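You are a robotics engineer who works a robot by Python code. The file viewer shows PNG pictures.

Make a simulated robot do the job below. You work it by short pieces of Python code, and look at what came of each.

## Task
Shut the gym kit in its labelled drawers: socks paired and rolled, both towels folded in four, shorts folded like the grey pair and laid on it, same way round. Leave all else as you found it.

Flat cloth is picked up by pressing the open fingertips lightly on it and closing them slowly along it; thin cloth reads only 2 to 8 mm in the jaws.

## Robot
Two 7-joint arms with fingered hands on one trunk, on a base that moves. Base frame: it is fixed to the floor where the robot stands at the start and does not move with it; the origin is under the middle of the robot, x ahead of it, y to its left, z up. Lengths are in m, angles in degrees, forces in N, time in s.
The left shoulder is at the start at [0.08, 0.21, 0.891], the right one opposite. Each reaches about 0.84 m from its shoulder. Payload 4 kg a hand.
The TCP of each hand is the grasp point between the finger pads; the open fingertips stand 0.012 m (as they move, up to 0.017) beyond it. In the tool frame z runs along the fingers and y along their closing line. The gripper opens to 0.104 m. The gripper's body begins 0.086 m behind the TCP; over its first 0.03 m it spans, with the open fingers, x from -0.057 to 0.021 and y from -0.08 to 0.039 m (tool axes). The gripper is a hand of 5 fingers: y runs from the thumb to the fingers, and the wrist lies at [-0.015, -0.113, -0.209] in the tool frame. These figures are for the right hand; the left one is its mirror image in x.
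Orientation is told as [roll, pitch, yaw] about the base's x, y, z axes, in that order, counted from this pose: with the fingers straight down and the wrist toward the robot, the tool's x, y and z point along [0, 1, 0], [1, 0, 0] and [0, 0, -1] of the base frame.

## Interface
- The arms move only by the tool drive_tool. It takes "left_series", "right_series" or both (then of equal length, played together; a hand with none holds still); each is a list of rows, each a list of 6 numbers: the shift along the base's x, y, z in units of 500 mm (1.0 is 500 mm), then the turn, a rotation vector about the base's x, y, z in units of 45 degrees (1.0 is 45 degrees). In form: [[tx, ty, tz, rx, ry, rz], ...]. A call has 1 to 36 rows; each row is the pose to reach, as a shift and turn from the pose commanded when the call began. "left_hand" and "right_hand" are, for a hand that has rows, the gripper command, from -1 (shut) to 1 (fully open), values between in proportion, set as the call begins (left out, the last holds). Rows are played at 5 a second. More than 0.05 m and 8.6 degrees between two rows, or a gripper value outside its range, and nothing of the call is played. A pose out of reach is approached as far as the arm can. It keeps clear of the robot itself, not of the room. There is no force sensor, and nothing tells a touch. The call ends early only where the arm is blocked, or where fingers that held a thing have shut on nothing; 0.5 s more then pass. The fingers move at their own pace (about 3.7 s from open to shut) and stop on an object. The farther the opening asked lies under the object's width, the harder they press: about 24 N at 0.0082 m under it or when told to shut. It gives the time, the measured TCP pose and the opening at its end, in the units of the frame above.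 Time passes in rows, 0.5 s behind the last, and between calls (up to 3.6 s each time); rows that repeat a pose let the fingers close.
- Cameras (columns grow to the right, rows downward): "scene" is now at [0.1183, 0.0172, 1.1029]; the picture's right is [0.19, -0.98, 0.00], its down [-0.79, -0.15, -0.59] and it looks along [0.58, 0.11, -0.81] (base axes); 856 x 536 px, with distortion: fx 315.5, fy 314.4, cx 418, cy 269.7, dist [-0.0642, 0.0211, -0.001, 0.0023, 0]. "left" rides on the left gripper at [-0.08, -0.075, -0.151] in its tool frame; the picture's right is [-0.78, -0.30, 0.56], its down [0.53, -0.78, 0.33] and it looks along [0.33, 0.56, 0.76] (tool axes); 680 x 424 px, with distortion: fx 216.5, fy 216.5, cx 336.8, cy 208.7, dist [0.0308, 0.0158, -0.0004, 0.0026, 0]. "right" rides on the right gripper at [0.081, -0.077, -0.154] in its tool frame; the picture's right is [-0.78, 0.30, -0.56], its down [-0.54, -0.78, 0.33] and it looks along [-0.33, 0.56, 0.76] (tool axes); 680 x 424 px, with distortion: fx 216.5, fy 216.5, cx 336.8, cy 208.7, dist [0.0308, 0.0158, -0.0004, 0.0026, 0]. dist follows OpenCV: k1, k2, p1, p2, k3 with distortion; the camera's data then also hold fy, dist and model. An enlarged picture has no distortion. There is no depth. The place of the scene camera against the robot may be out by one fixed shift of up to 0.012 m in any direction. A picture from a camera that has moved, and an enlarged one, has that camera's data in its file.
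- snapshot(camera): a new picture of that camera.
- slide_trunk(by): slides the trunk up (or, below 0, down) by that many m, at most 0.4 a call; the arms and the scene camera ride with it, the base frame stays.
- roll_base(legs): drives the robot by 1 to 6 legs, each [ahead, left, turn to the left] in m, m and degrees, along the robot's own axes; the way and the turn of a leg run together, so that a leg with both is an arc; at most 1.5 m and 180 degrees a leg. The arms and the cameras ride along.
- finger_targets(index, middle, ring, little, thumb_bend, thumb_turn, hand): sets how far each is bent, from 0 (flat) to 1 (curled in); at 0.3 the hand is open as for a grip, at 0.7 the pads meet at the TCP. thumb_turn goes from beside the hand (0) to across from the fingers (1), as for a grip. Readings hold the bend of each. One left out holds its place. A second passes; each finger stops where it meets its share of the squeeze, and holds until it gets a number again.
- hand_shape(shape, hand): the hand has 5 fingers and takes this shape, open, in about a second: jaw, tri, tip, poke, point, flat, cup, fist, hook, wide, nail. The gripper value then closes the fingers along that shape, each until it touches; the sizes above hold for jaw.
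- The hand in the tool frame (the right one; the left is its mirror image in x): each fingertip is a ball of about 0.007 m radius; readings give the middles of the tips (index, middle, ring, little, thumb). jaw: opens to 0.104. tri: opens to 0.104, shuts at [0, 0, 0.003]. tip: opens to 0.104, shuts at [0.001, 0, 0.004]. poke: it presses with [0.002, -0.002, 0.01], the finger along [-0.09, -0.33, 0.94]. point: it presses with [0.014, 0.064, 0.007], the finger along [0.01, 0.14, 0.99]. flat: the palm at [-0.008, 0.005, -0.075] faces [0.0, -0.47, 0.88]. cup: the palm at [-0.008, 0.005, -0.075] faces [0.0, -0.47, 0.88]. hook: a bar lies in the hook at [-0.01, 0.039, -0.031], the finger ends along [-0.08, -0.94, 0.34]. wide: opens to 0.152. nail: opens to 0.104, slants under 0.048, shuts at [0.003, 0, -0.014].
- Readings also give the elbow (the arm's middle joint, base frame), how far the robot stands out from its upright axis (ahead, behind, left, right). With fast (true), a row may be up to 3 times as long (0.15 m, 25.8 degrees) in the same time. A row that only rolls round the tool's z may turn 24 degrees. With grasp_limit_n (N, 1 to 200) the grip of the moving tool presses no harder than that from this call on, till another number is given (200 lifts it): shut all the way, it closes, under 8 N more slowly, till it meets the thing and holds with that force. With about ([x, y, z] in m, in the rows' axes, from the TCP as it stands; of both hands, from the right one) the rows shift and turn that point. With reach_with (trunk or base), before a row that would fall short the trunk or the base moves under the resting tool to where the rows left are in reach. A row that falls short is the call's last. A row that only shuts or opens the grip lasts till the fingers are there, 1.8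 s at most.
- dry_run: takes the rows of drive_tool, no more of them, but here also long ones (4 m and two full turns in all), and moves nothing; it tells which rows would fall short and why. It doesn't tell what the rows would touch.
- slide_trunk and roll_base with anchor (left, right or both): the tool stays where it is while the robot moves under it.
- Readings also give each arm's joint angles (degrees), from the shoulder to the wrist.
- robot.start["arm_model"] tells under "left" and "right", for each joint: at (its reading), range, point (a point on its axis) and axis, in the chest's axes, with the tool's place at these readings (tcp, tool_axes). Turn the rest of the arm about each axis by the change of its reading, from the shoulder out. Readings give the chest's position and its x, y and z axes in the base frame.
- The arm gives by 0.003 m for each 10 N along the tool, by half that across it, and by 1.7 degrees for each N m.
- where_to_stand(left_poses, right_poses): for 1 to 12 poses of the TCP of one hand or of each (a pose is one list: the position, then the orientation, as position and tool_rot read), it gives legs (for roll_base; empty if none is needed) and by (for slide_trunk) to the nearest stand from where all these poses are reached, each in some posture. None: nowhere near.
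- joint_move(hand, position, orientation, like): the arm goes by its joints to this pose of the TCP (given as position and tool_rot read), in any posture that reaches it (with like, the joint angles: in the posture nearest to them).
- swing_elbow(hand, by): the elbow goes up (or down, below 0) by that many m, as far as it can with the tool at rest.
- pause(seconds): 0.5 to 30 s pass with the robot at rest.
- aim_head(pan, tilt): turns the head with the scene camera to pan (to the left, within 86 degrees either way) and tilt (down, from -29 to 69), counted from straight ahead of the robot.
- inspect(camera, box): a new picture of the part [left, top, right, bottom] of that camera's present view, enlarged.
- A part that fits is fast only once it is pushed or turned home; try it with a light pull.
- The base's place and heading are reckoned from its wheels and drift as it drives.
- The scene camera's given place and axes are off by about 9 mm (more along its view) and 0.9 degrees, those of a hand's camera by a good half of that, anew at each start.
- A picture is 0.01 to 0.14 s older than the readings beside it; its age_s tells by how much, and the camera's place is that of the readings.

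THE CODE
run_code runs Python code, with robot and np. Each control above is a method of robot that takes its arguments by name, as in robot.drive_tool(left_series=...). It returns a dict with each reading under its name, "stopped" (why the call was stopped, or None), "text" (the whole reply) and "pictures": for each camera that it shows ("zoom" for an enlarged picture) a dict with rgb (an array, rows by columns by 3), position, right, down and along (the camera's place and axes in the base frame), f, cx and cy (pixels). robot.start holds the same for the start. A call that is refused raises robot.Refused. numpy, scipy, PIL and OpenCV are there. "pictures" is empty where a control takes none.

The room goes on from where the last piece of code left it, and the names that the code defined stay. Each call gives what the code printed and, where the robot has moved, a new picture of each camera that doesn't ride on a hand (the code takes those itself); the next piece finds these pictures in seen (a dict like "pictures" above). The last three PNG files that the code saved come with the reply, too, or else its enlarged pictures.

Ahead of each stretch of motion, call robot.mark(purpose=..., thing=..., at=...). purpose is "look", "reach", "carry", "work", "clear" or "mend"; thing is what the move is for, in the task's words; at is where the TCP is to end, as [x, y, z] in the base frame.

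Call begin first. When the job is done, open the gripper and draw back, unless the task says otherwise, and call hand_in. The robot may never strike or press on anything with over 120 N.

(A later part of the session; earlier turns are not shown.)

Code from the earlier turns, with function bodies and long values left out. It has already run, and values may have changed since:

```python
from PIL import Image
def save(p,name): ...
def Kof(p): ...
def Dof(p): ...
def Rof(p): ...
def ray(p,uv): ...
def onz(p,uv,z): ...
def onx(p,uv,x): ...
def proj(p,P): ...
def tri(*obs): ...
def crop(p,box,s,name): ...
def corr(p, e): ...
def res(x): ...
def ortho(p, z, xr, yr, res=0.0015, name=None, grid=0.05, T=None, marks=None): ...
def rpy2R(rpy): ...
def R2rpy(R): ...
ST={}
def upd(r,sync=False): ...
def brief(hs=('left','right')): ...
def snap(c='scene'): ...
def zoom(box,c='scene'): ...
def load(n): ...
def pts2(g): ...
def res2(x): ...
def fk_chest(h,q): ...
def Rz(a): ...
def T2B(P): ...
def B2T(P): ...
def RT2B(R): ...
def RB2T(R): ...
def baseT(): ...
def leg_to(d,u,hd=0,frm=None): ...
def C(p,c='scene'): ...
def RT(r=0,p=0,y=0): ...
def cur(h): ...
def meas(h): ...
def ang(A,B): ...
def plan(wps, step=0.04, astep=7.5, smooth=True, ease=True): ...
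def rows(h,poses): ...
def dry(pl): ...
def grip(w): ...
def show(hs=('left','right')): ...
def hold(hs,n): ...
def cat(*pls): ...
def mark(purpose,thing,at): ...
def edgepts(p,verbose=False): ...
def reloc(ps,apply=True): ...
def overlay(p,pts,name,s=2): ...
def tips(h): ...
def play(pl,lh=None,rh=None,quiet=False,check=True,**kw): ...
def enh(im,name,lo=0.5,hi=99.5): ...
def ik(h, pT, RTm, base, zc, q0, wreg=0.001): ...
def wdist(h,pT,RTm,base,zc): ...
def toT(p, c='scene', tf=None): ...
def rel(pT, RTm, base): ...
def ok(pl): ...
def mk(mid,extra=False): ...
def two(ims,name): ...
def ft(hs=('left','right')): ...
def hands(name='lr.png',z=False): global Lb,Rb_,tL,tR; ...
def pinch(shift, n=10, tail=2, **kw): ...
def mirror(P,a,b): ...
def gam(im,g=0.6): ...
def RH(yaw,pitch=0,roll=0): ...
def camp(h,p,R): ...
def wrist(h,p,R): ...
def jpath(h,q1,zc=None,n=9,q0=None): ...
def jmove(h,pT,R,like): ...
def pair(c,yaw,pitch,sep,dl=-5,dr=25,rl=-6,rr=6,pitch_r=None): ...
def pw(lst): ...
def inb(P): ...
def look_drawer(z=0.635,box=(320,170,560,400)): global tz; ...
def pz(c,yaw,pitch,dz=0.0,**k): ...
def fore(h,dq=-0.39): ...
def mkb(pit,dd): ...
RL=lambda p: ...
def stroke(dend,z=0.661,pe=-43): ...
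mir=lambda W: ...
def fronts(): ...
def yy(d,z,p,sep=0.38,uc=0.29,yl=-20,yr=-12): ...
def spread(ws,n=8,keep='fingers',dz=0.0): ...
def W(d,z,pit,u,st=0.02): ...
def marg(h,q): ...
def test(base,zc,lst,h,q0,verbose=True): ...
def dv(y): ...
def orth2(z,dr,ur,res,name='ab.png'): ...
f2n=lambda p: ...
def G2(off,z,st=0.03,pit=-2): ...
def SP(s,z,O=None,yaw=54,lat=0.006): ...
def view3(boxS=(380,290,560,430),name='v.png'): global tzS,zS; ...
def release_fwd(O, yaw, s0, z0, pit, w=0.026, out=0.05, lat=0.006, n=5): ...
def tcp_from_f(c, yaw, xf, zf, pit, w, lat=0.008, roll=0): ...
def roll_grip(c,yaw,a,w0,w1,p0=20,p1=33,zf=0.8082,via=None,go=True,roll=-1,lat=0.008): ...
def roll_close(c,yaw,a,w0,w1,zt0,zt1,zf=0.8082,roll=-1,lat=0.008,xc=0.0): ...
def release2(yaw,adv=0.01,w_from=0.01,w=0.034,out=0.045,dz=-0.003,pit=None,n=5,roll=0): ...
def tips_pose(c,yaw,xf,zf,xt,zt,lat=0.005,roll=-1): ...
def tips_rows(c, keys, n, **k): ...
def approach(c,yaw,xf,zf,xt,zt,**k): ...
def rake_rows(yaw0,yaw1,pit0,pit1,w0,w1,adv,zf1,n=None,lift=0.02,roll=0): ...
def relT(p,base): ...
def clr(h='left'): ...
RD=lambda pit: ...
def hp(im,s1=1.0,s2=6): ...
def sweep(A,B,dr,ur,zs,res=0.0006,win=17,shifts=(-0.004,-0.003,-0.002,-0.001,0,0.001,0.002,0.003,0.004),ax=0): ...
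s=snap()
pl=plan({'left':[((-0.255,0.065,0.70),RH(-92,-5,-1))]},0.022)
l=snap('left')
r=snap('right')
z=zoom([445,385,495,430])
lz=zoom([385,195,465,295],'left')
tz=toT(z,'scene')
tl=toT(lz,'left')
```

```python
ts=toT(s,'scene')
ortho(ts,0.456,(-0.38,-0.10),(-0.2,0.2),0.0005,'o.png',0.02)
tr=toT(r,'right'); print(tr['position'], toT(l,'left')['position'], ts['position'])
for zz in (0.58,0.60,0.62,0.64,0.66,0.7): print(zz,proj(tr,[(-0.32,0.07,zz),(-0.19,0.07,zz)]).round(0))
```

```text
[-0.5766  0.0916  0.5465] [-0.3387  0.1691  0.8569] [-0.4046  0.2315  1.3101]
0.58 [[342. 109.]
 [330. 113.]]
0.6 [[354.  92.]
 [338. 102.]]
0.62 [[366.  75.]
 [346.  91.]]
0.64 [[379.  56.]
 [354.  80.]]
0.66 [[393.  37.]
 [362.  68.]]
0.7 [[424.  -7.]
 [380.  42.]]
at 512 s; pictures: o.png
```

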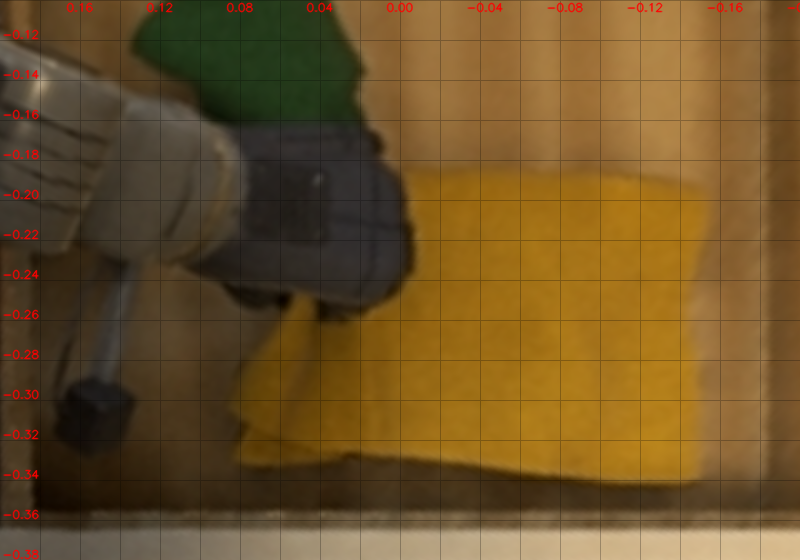

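```python
mark('mend','yellow towel',(-0.252,-0.055,0.632))
pl=plan({'left':[((-0.253,-0.06,0.71),RH(-93,-12,-2)),((-0.252,-0.125,0.695),RD(-18)),((-0.252,-0.118,0.675),RD(-18),0.012),((-0.252,-0.09,0.655),RD(-18),0.012),((-0.252,-0.055,0.632),RD(-18),0.012)]},0.022)
print(ok(pl)); play(pl); clr()
z=zoom([420,300,580,440]); Image.fromarray(gam(z['rgb'])).save('z.png')
l=snap('left'); lz=zoom([270,120,520,340],'left'); Image.fromarray(gam(lz['rgb'])).save('l.png')
```

```text
18 rows: every row is in reach
MSG ["left joints allow a turn about the tool's z of: [310.0, -150.0]"]
left t 516.0 T [-0.2526 -0.0549  0.6319] [ -2.9 -17.9 -93.1] err mm [-0.6  0.1 -0.1] w 0.0 q [54.8, 27.9, -111.8, 88.2, 9.5, -24.5, 23.5] elbowT [-0.137  0.403  0.839] chest z 1.1005
elbow [-0.137  0.403  0.839] wrist [-0.217  0.115  0.795] axis-to-table [0.115, 0.115]
at 517 s; pictures: scene, z.png, l.png
```

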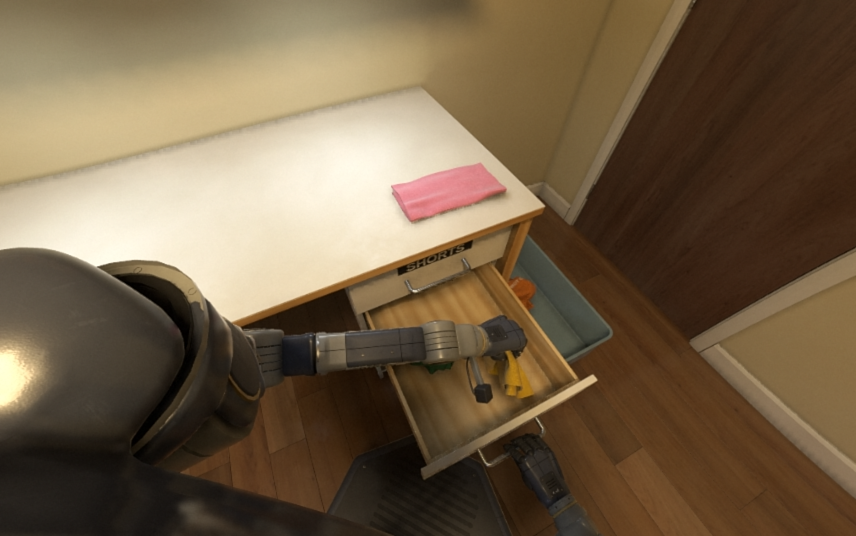

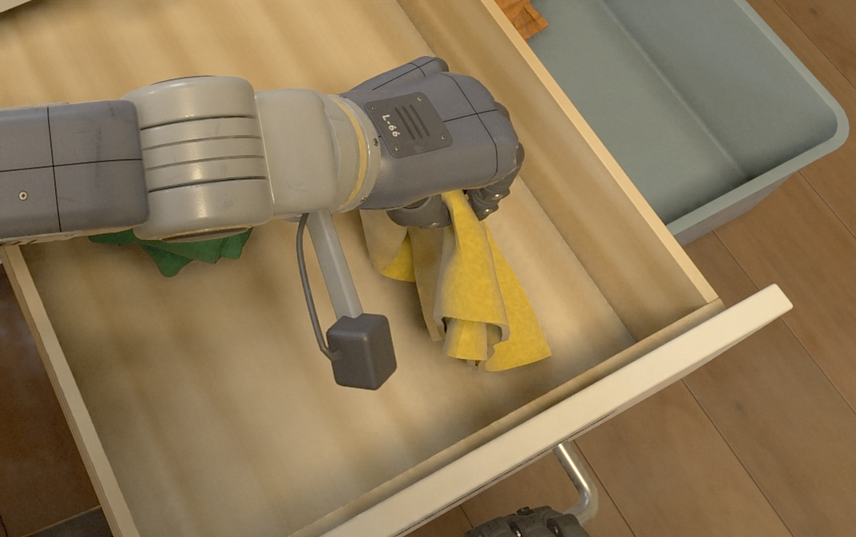

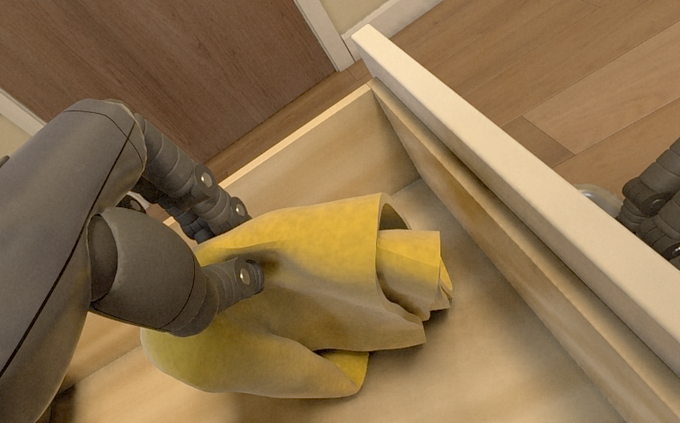

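```python
z=zoom([480,350,550,410]); Image.fromarray(gam(z['rgb'])).save('z.png')
lz=zoom([365,205,485,335],'left'); Image.fromarray(gam(lz['rgb'])).save('l.png')
tz=toT(z,'scene'); tl=toT(lz,'left')
ortho(tz,0.452,(-0.37,-0.2),(-0.18,0.02),0.0003,'o.png',0.02)
```

```text
at 517 s; pictures: z.png, l.png, o.png
```

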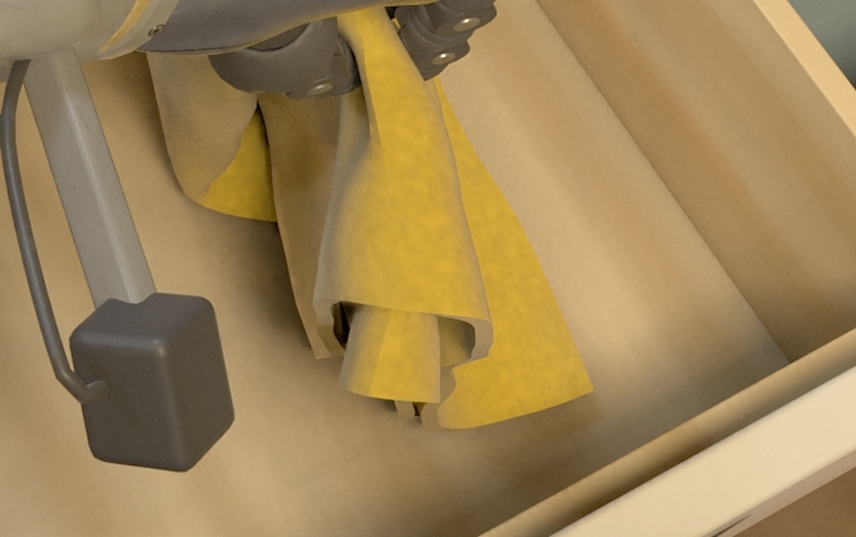

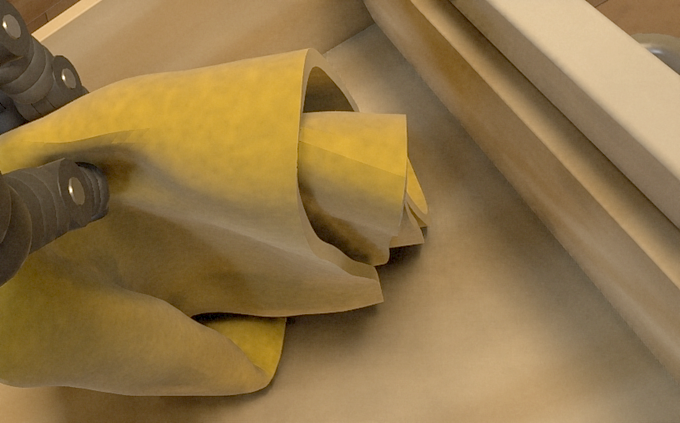

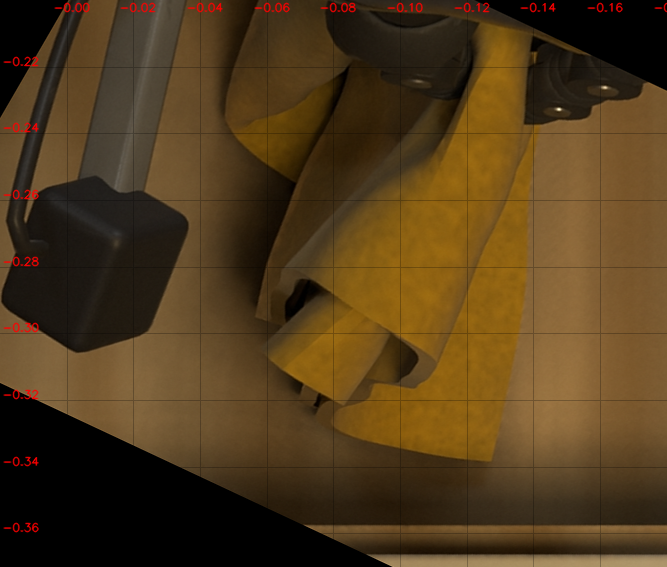

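```python
mark('mend','yellow towel',(-0.259,0.02,0.622))
R0=RH(-92,-5,-1); R1=RH(-91,0,0)
pl=plan({'left':[((-0.256,0.02,0.69),RH(-92,-10,-2)),((-0.259,0.10,0.70),R0),((-0.259,0.095,0.675),R0,0.012),((-0.259,0.06,0.65),RH(-91.5,-2,0),0.012),((-0.259,0.02,0.622),R1,0.012)]},0.022)
print(ok(pl)); play(pl); clr()
z=zoom([400,320,540,450]); Image.fromarray(gam(z['rgb'])).save('z.png')
l=snap('left'); lz=zoom([270,150,520,400],'left'); Image.fromarray(gam(lz['rgb'])).save('l.png')
```

```text
19 rows: every row is in reach
MSG ["left joints allow a turn about the tool's z of: [200.0, -160.0]"]
left t 521.2 T [-0.2598  0.021   0.6214] [ -0.1   0.2 -91.2] err mm [-0.8  1.  -0.6] w 0.0 q [59.5, 28.8, -118.1, 98.4, 11.0, -49.8, 24.2] elbowT [-0.135  0.415  0.842] chest z 1.1005
elbow [-0.135  0.415  0.842] wrist [-0.242  0.133  0.831] axis-to-table [0.114, 0.114]
at 522 s; pictures: scene, z.png, l.png
```

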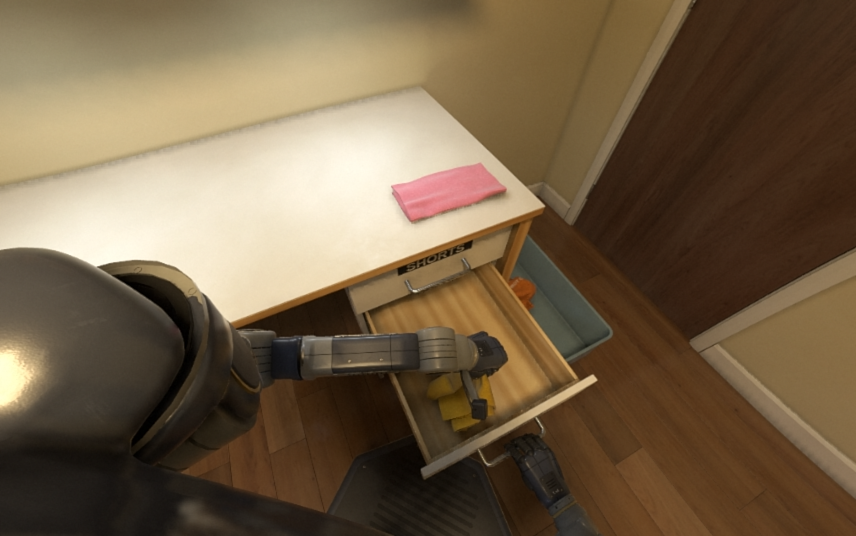

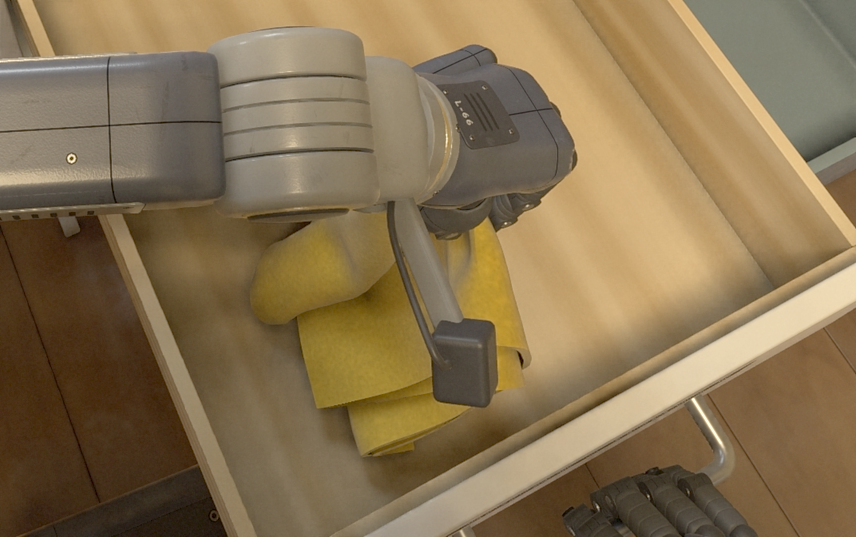

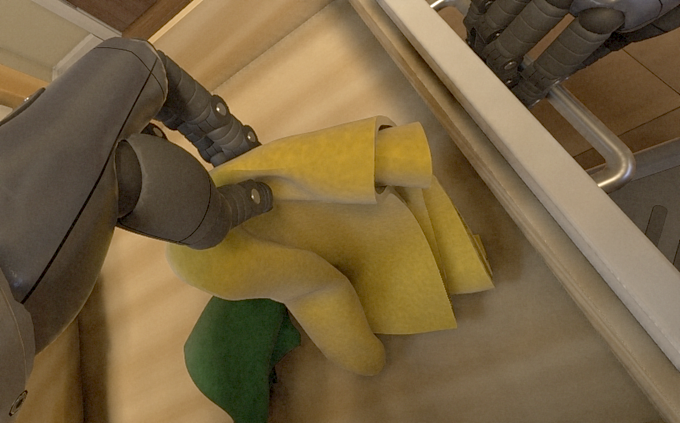

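```python
z=zoom([418,365,508,440]); Image.fromarray(gam(z['rgb'])).save('z.png')
lz=zoom([370,230,510,380],'left'); Image.fromarray(gam(lz['rgb'])).save('l.png')
tz=toT(z,'scene'); tl=toT(lz,'left')
im=ortho(tz,0.456,(-0.37,-0.17),(-0.05,0.17),0.0003,'o.png',0.02); Image.fromarray(gam(np.array(Image.open('o.png')))).save('o.png')
```

```text
at 522 s; pictures: z.png, l.png, o.png
```

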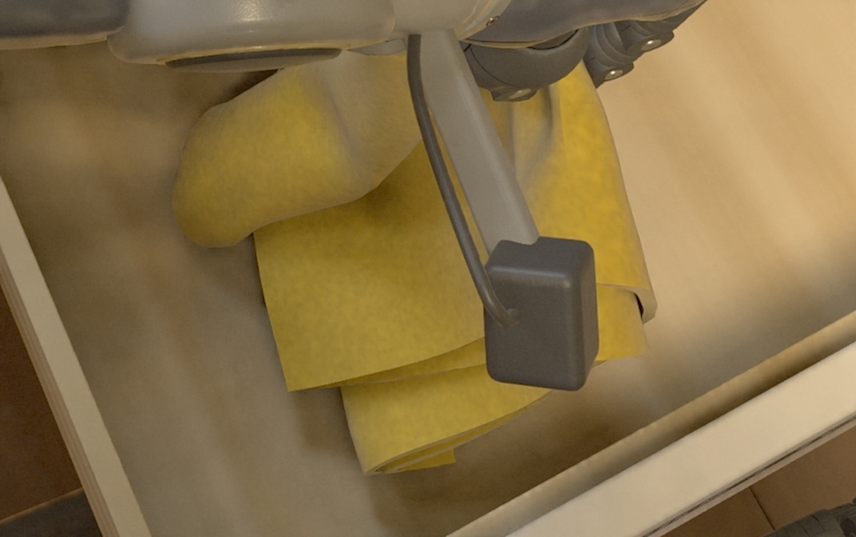

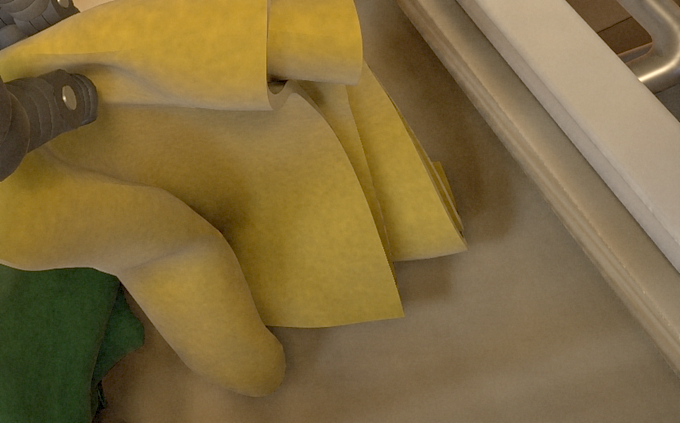

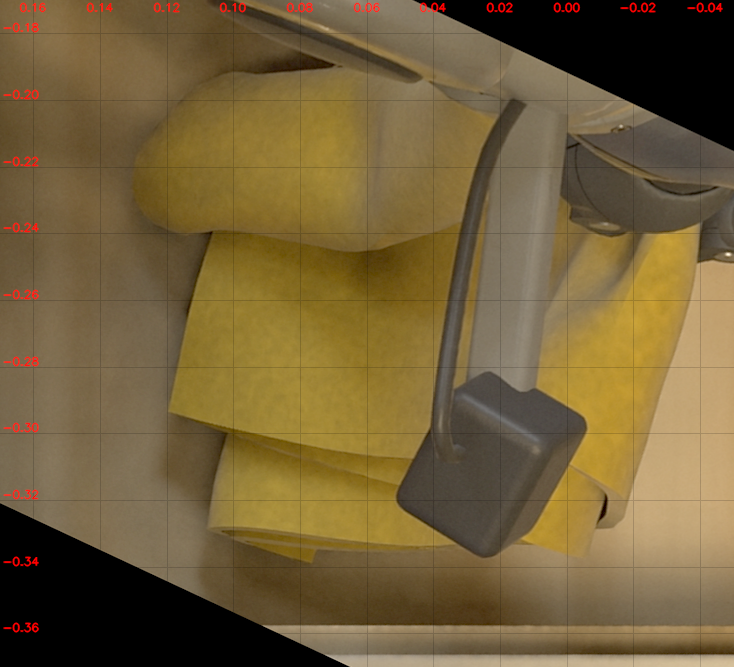

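```python
mark('mend','yellow towel',(-0.259,-0.062,0.622))
pl=plan({'left':[((-0.259,-0.02,0.63),RH(-91,-1,0)),((-0.259,-0.062,0.622),RH(-91,-2,0))]},0.012)
print(ok(pl)); play(pl); clr()
z=zoom([420,340,550,440]); Image.fromarray(gam(z['rgb'])).save('z.png')
lz=zoom([270,180,520,410],'left'); Image.fromarray(gam(lz['rgb'])).save('l.png')
tz=toT(z,'scene'); tl=toT(lz,'left')
im=ortho(tz,0.456,(-0.37,-0.17),(-0.12,0.15),0.0003,'o.png',0.02); Image.fromarray(gam(np.array(Image.open('o.png')))).save('o.png')
```

```text
8 rows: every row is in reach
MSG ["left joints allow a turn about the tool's z of: [150.0, -170.0]"]
left t 523.7 T [-0.2596 -0.0615  0.6216] [ -0.1  -2.  -90.9] err mm [-0.6  0.5 -0.4] w 0.0 q [30.3, 26.7, -88.9, 84.6, 13.6, -48.3, 21.2] elbowT [-0.149  0.346  0.832] chest z 1.1005
elbow [-0.149  0.346  0.832] wrist [-0.242  0.058  0.827] axis-to-table [0.125, 0.125]
at 524 s; pictures: scene, z.png, l.png, o.png
```

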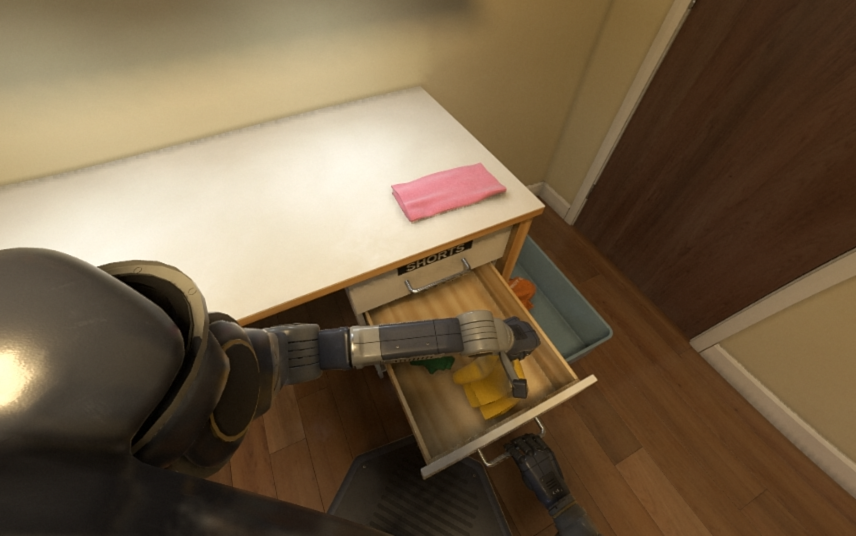

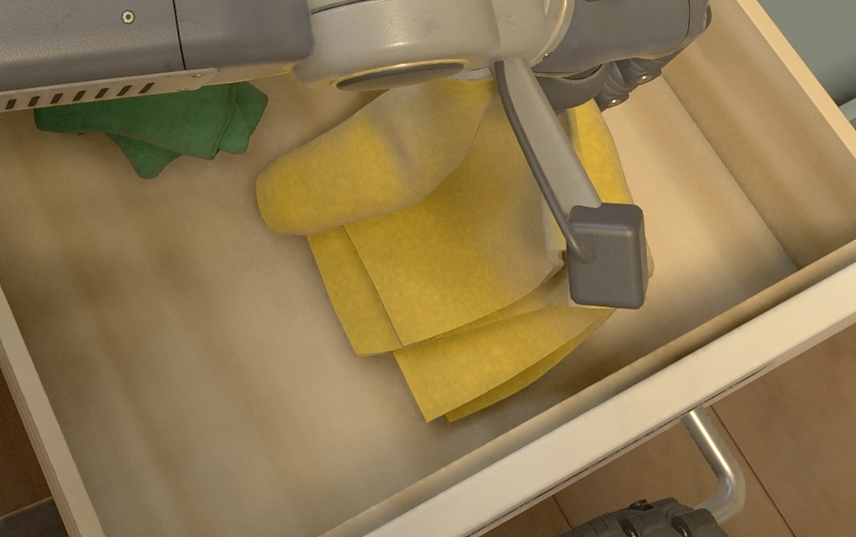

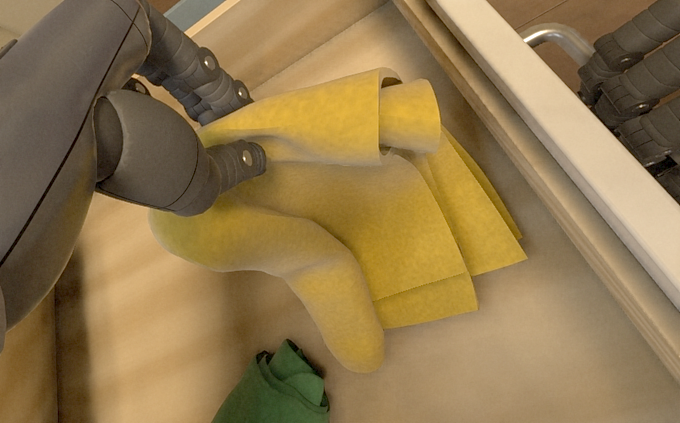

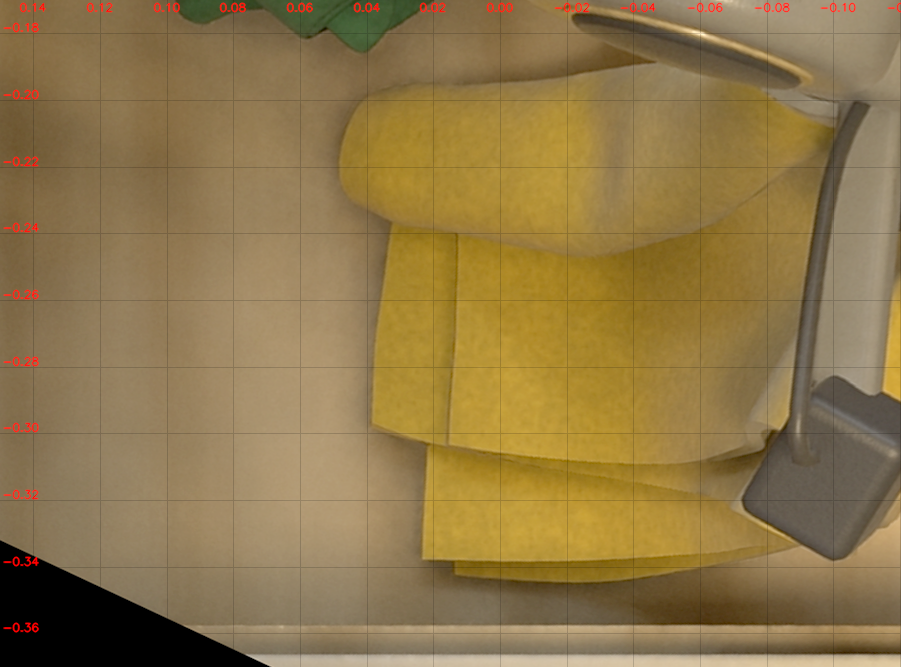

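```python
for roll in (12,20):
    R0=RH(-95,-5,roll)
    pl=plan({'left':[((-0.255,0.0,0.69),RH(-93,-4,roll/2)),((-0.25,0.13,0.71),R0)]},0.022)
    print(roll,ok(pl), camp('left',np.array((-0.25,0.13,0.71)),R0) if True else '')
```

```text
12 12 rows: every row is in reach [-0.3518  0.2265  0.8349]
20 12 rows: every row is in reach [-0.3692  0.2265  0.8184]
at 524 s; pictures: scene
```

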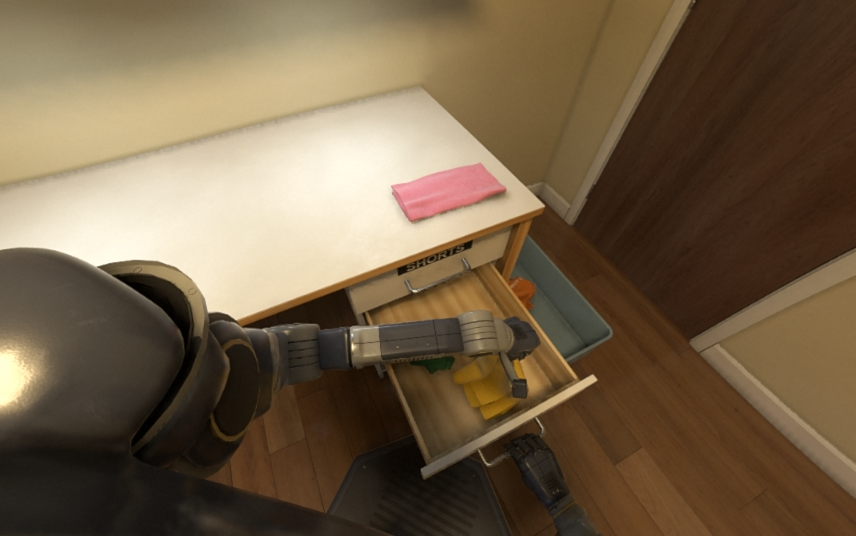

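```python
mark('mend','yellow towel',(-0.262,0.125,0.722))
R0=RH(-95,-5,18)
pl=plan({'left':[((-0.26,0.0,0.695),RH(-93,-4,9)),((-0.262,0.125,0.722),R0)]},0.022)
print(ok(pl)); play(pl); clr()
z=zoom([380,320,520,450]); Image.fromarray(gam(z['rgb'])).save('z.png')
lz=zoom([270,150,520,380],'left'); Image.fromarray(gam(lz['rgb'])).save('l.png')
r=snap('right'); Image.fromarray(gam(zoom([280,0,480,130],'right')['rgb'])).save('r.png')
```

```text
12 rows: every row is in reach
MSG ["left joints allow a turn about the tool's z of: [70.0, -60.0]"]
left t 527.1 T [-0.2622  0.1258  0.7221] [ 17.8  -5.  -94.8] err mm [-0.2  0.8  0.1] w 0.0 q [58.4, 50.2, -146.8, 130.0, -19.8, -74.2, 55.3] elbowT [-0.045  0.418  0.922] chest z 1.101
elbow [-0.045  0.418  0.922] wrist [-0.301  0.259  0.915] axis-to-table [0.123, 0.123]
at 528 s; pictures: scene, z.png, l.png, r.png
```

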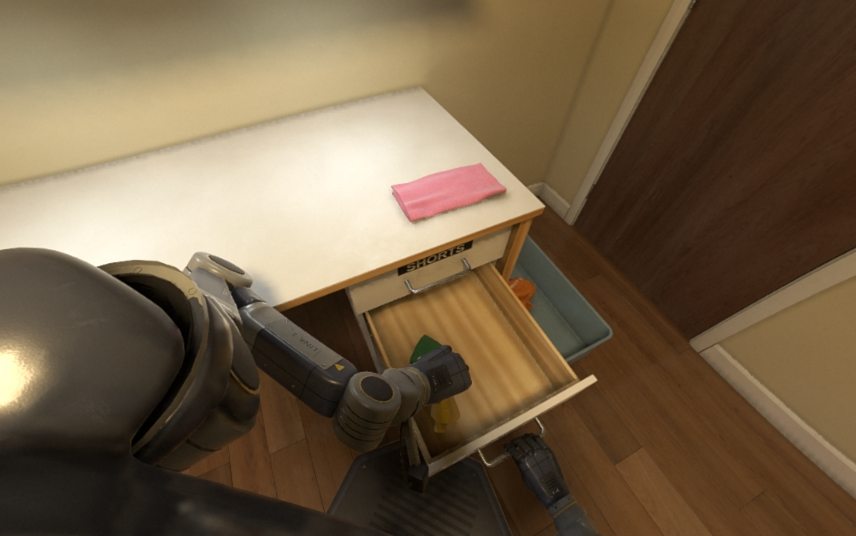

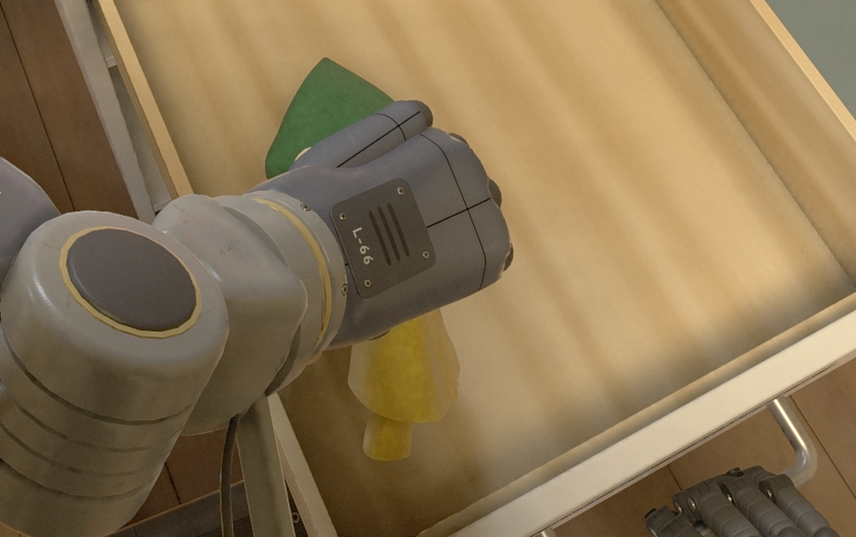

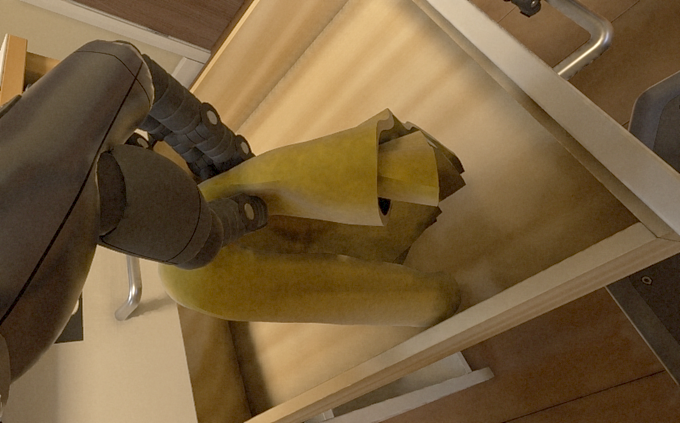

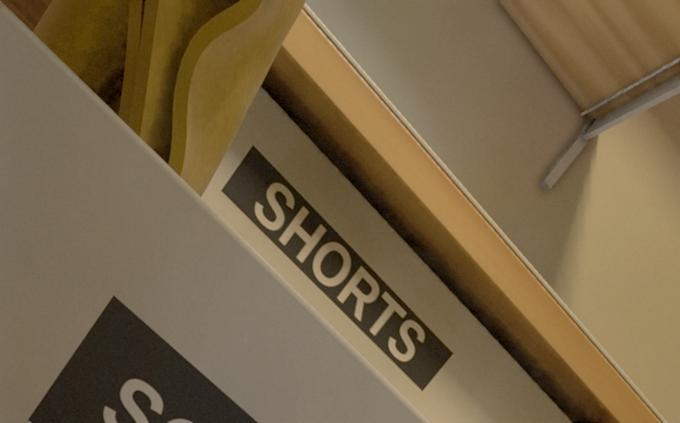

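```python
def simpath(pl,h='left'):
    q=np.array(ST[h+'_joint angles']); b=baseT(); zc=ST['chest position'][2]; sh=Rz(np.radians(b[2]))@np.array([0.0785,0.21,0])+[b[0],b[1],zc]
    for i,(p,R) in enumerate(pl[h]):
        q,e,el=ik(h,p,R,b,zc,q); w=wrist(h,p,R); out=[]
        for A,B in ((sh,el),(el,w)):
            P=A+np.linspace(0,1,30)[:,None]*(B-A); dd=np.maximum(0,-0.029-P[:,0]); dz=np.maximum(0,np.maximum(P[:,2]-0.80,0.60-P[:,2])); out.append(round(float(np.hypot(dd,dz).min()),3))
        if i%2==0 or i==len(pl[h])-1: print(i,p.round(3),q,e,el,out,camp(h,p,R).round(3))
Ry=RH(-140,-3,5)
pl=plan({'left':[((-0.262,0.128,0.705),Ry),((-0.262,0.09,0.672),Ry,0.012),((-0.262,0.05,0.645),Ry,0.012),((-0.262,0.02,0.615),Ry,0.012)]},0.02)
print(ok(pl)); simpath(pl)
print(robot.dry_run(left_series=rows('left',pl['left']))['text'])
```

```text
20 rows: every row is in reach
0 [-0.262  0.126  0.722] [  58.   54. -145.  130.  -16.  -68.   54.] 0.0 [-0.036  0.421  0.941] [0.141, 0.141] [-0.369  0.228  0.837]
2 [-0.262  0.127  0.719] [  56.   68. -142.  129.   -5.  -48.   50.] 0.0 [-0.005  0.413  1.003] [0.203, 0.184] [-0.335  0.246  0.844]
4 [-0.262  0.128  0.713] [  49.   80. -141.  125.    4.  -28.   48.] 0.0 [0.012 0.382 1.065] [0.265, 0.196] [-0.299  0.255  0.847]
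6 [-0.262  0.128  0.706] [  41.   89. -144.  118.    8.   -8.   48.] 0.0 [0.012 0.336 1.113] [0.311, 0.179] [-0.261  0.253  0.845]
8 [-0.262  0.118  0.693] [  38.   88. -144.  114.    8.   -6.   48.] 0.0 [0.01  0.322 1.105] [0.304, 0.169] [-0.258  0.243  0.833]
10 [-0.262  0.096  0.676] [  34.   85. -143.  108.   10.   -5.   48.] 0.0 [0.005 0.301 1.091] [0.291, 0.159] [-0.258  0.221  0.817]
12 [-0.262  0.077  0.663] [  30.   83. -142.  104.   11.   -4.   49.] 0.0 [-0.     0.284  1.082] [0.282, 0.151] [-0.258  0.201  0.803]
14 [-0.262  0.057  0.651] [  27.   82. -142.   99.   12.   -2.   50.] 0.0 [-0.007  0.267  1.073] [0.273, 0.145] [-0.258  0.182  0.791]
16 [-0.262  0.04   0.636] [  24.   80. -142.   94.   12.   -1.   50.] 0.0 [-0.014  0.252  1.063] [0.263, 0.138] [-0.258  0.165  0.776]
18 [-0.262  0.024  0.62 ] [  21.   77. -141.   88.   13.    1.   51.] 0.0 [-0.023  0.239  1.05 ] [0.25, 0.13] [-0.258  0.149  0.76 ]
19 [-0.262  0.02   0.615] [  20.   76. -141.   86.   13.    2.   51.] 0.0 [-0.025  0.236  1.047] [0.247, 0.128] [-0.258  0.145  0.755]
every row is in reach
left fingertips at the last pose, as now bent (base frame): [[0.256, 0.072, 0.609], [0.269, 0.062, 0.612], [0.286, 0.056, 0.618], [0.296, 0.046, 0.63], [0.273, 0.084, 0.61]]
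at 529 s; pictures: scene
```

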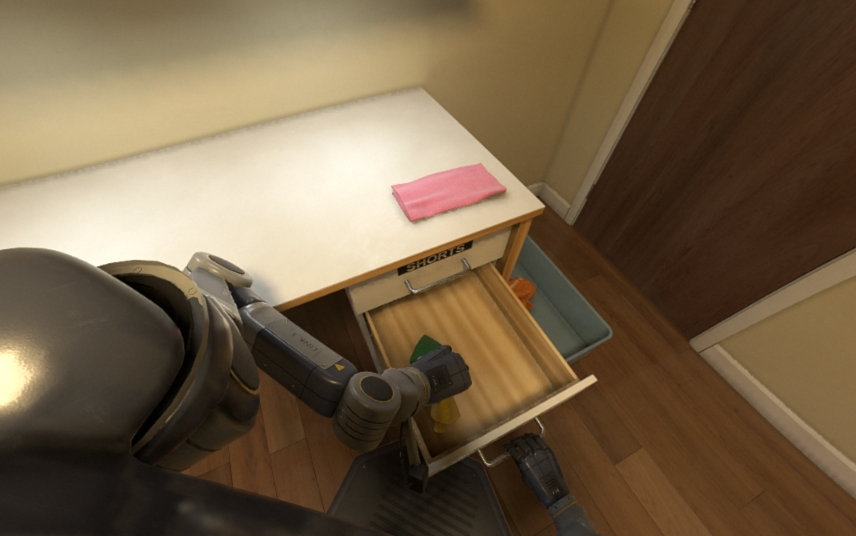

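```python
mark('mend','yellow towel',(-0.266,0.112,0.70))
Ry=RH(-138,-3,6)
pl=plan({'left':[((-0.266,0.112,0.70),Ry)]},0.02)
print(ok(pl)); play(pl); clr()
z=zoom([380,320,520,450]); Image.fromarray(gam(z['rgb'])).save('z.png')
lz=zoom([270,150,520,380],'left'); Image.fromarray(gam(lz['rgb'])).save('l.png')
tl=toT(lz,'left'); im=ortho(tl,0.48,(-0.37,-0.13),(-0.03,0.21),0.0004,'o.png',0.02); Image.fromarray(gam(np.array(Image.open('o.png')))).save('o.png')
```

```text
8 rows: every row is in reach
MSG ["left joints allow a turn about the tool's z of: [20.0, -140.0]"]
left t 531.4 T [-0.2672  0.1126  0.6993] [   6.1   -3.1 -138.2] err mm [-1.2  0.6 -0.7] w 0.0 q [39.6, 85.5, -141.6, 116.8, 12.4, -11.8, 42.6] elbowT [0.015 0.33  1.093] chest z 1.101
elbow [0.015 0.33  1.093] wrist [-0.179  0.2    0.903] axis-to-table [0.293, 0.178]
at 532 s; pictures: scene, z.png, l.png, o.png
```

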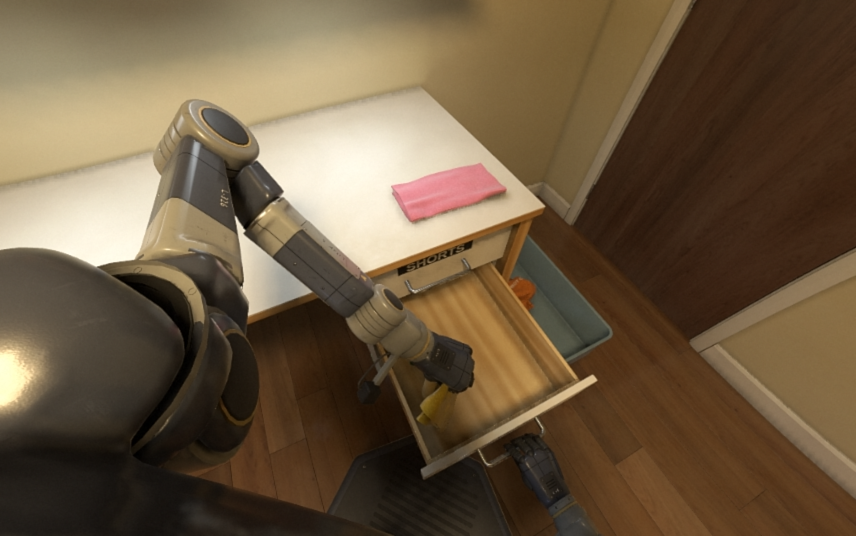

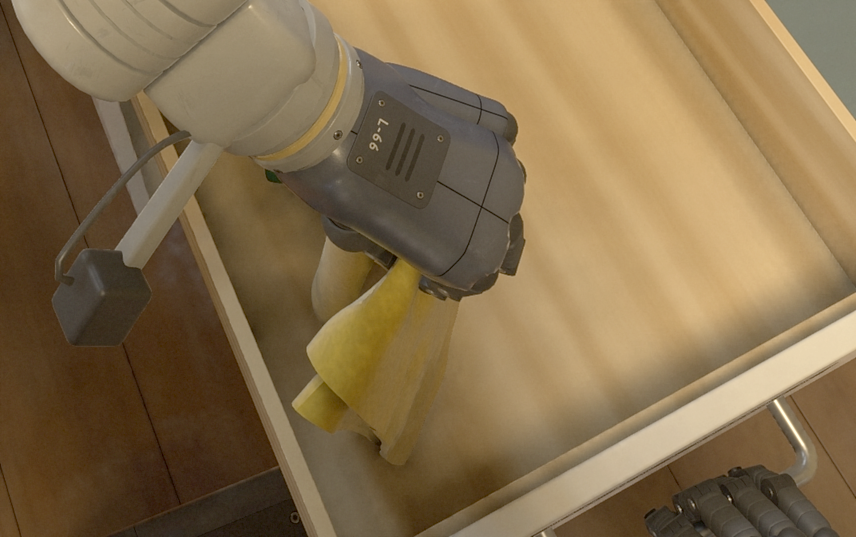

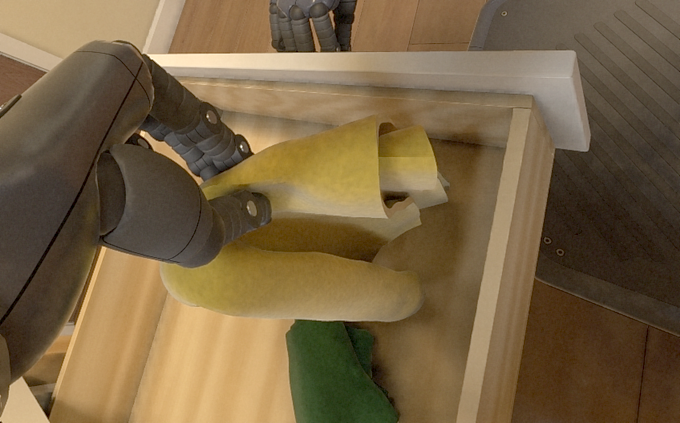

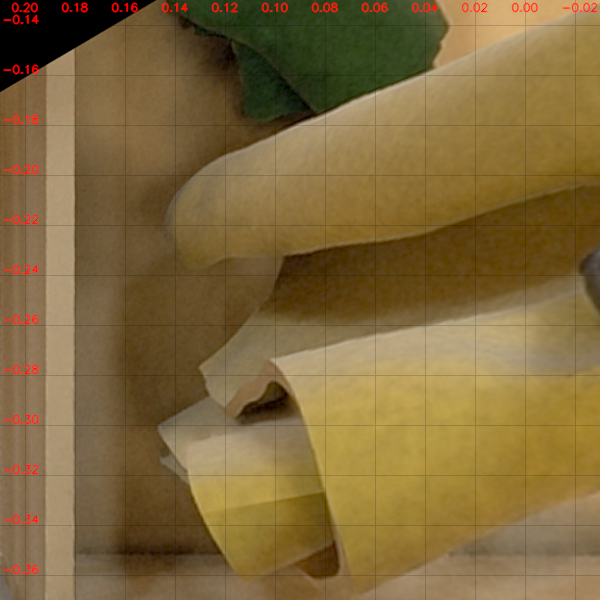

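```python
lz=zoom([370,245,470,335],'left'); Image.fromarray(gam(lz['rgb'],0.5)).save('l.png')
z=zoom([405,365,475,440]); Image.fromarray(gam(z['rgb'],0.5)).save('z.png')
Image.fromarray(gam(zoom([300,0,460,110],'right')['rgb'],0.5)).save('r.png')
```

```text
at 533 s; pictures: l.png, z.png, r.png
```

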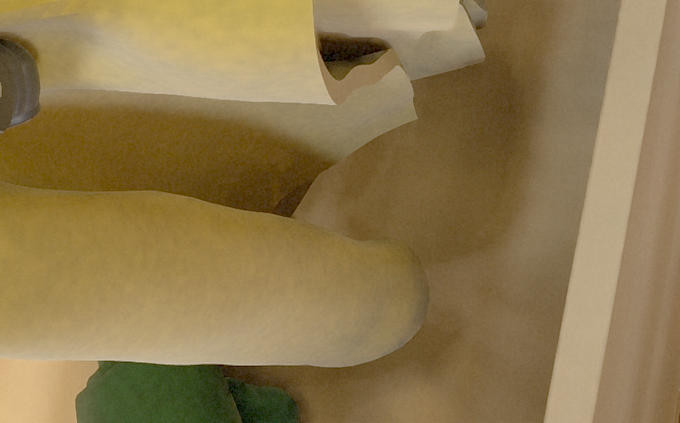

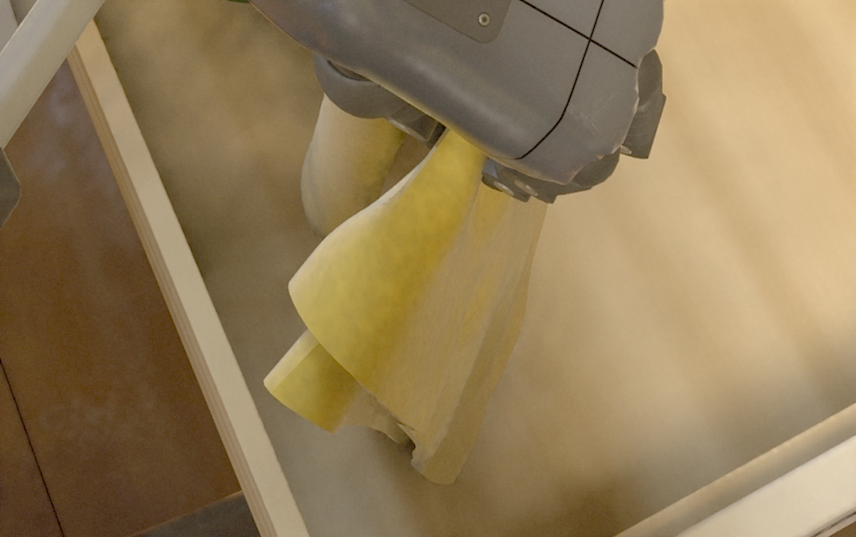

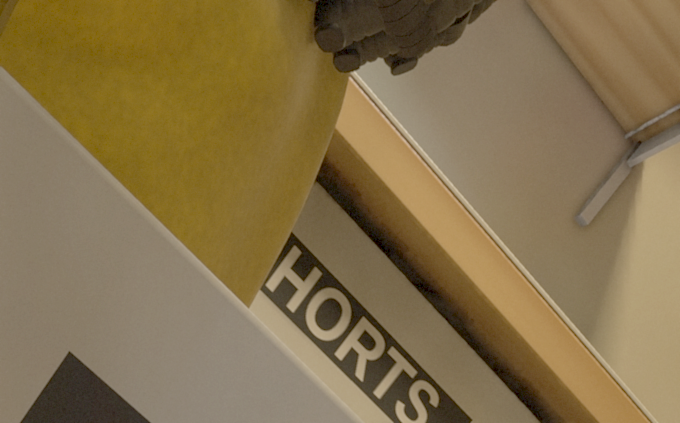

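```python
mark('mend','yellow towel',(-0.27,0.02,0.615))
Ry=RH(-146,-3,5)
pl=plan({'left':[((-0.269,0.082,0.673),Ry),((-0.271,0.048,0.648),Ry),((-0.27,0.02,0.615),RH(-140,-3,4))]},0.012)
print(ok(pl)); play(pl); clr()
z=zoom([400,340,530,450]); Image.fromarray(gam(z['rgb'])).save('z.png')
lz=zoom([270,150,520,380],'left'); Image.fromarray(gam(lz['rgb'])).save('l.png')
tl=toT(lz,'left'); im=ortho(tl,0.46,(-0.37,-0.13),(-0.05,0.19),0.0004,'o.png',0.02); Image.fromarray(gam(np.array(Image.open('o.png')))).save('o.png')
```

```text
12 rows: every row is in reach
MSG ["left joints allow a turn about the tool's z of: [280.0, -220.0]"]
left t 535.4 T [-0.2704  0.0204  0.6146] [   4.    -2.9 -140.1] err mm [-0.4  0.4 -0.4] w 0.0 q [18.7, 76.3, -141.3, 87.5, 18.6, 0.5, 46.0] elbowT [-0.024  0.229  1.045] chest z 1.101
elbow [-0.024  0.229  1.045] wrist [-0.175  0.099  0.818] axis-to-table [0.245, 0.132]
at 536 s; pictures: scene, z.png, l.png, o.png
```

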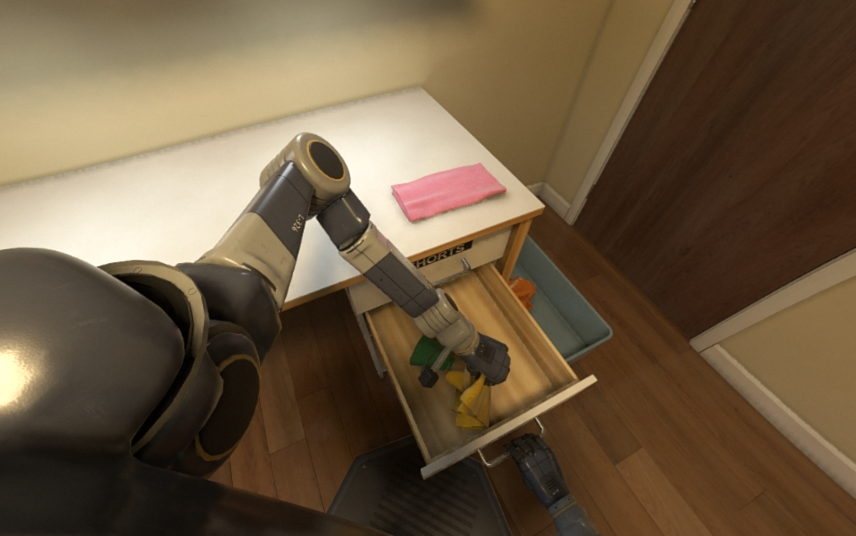

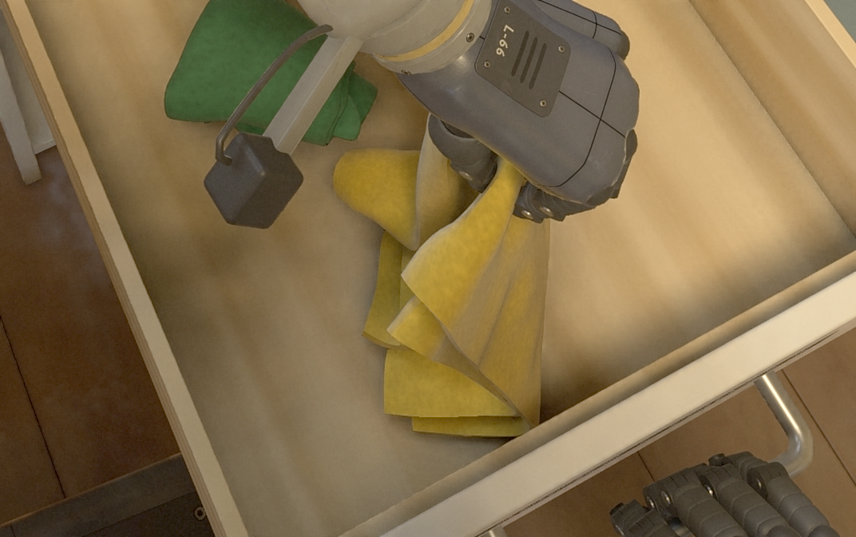

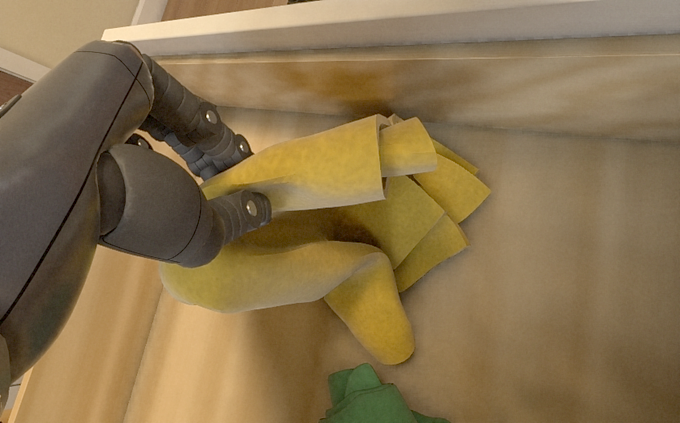

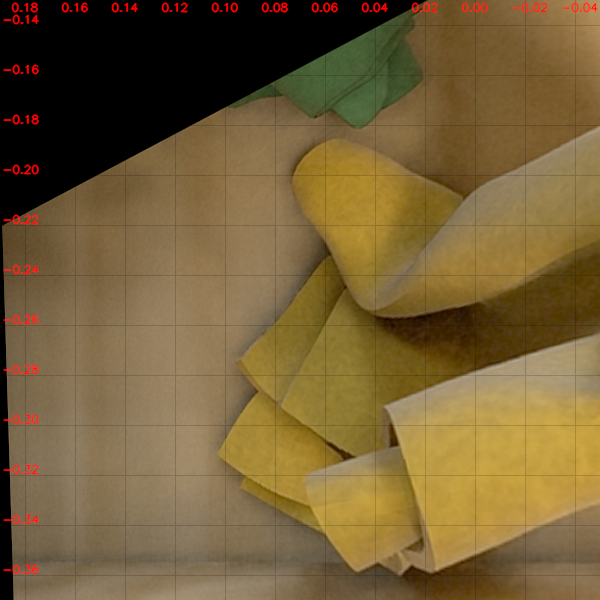

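```python
mark('mend','yellow towel',(-0.252,-0.052,0.565))
pl=plan({'left':[((-0.26,-0.02,0.60),RH(-120,-3,2)),((-0.252,-0.052,0.565),RH(-104,-2,0))]},0.012)
print(ok(pl)); simpath(pl); play(pl); clr()
z=zoom([410,330,550,440]); Image.fromarray(gam(z['rgb'])).save('z.png')
lz=zoom([250,150,540,424],'left'); Image.fromarray(gam(lz['rgb'])).save('l.png')
tl=toT(lz,'left'); im=ortho(tl,0.46,(-0.37,-0.13),(-0.1,0.14),0.0004,'o.png',0.02); Image.fromarray(gam(np.array(Image.open('o.png')))).save('o.png')
```

```text
9 rows: every row is in reach
0 [-0.268  0.014  0.614] [  19.   76. -141.   86.   20.    0.   47.] 0.0 [-0.029  0.23   1.043] [0.243, 0.133] [-0.268  0.136  0.756]
2 [-0.263 -0.008  0.607] [  20.   72. -136.   84.   22.   -6.   49.] 0.0 [-0.031  0.238  1.02 ] [0.22, 0.131] [-0.283  0.112  0.75 ]
4 [-0.259 -0.026  0.596] [  20.   66. -132.   81.   23.  -12.   52.] 0.0 [-0.036  0.246  0.994] [0.194, 0.128] [-0.295  0.087  0.742]
6 [-0.255 -0.042  0.58 ] [  19.   62. -128.   76.   22.  -16.   54.] 0.0 [-0.047  0.248  0.97 ] [0.171, 0.123] [-0.304  0.064  0.728]
8 [-0.252 -0.052  0.565] [  18.   57. -124.   72.   21.  -19.   56.] 0.0 [-0.058  0.251  0.949] [0.152, 0.118] [-0.31   0.046  0.714]
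MSG ["left joints allow a turn about the tool's z of: [110.0, -160.0]"]
left t 537.9 T [-0.253  -0.0511  0.564 ] [   0.1   -1.9 -104. ] err mm [-1.   0.9 -1. ] w 0.0 q [18.7, 56.5, -124.1, 73.0, 18.6, -20.4, 56.8] elbowT [-0.055  0.253  0.945] chest z 1.1011
elbow [-0.055  0.253  0.945] wrist [-0.208  0.061  0.77 ] axis-to-table [0.147, 0.115]
at 538 s; pictures: scene, z.png, l.png, o.png
```

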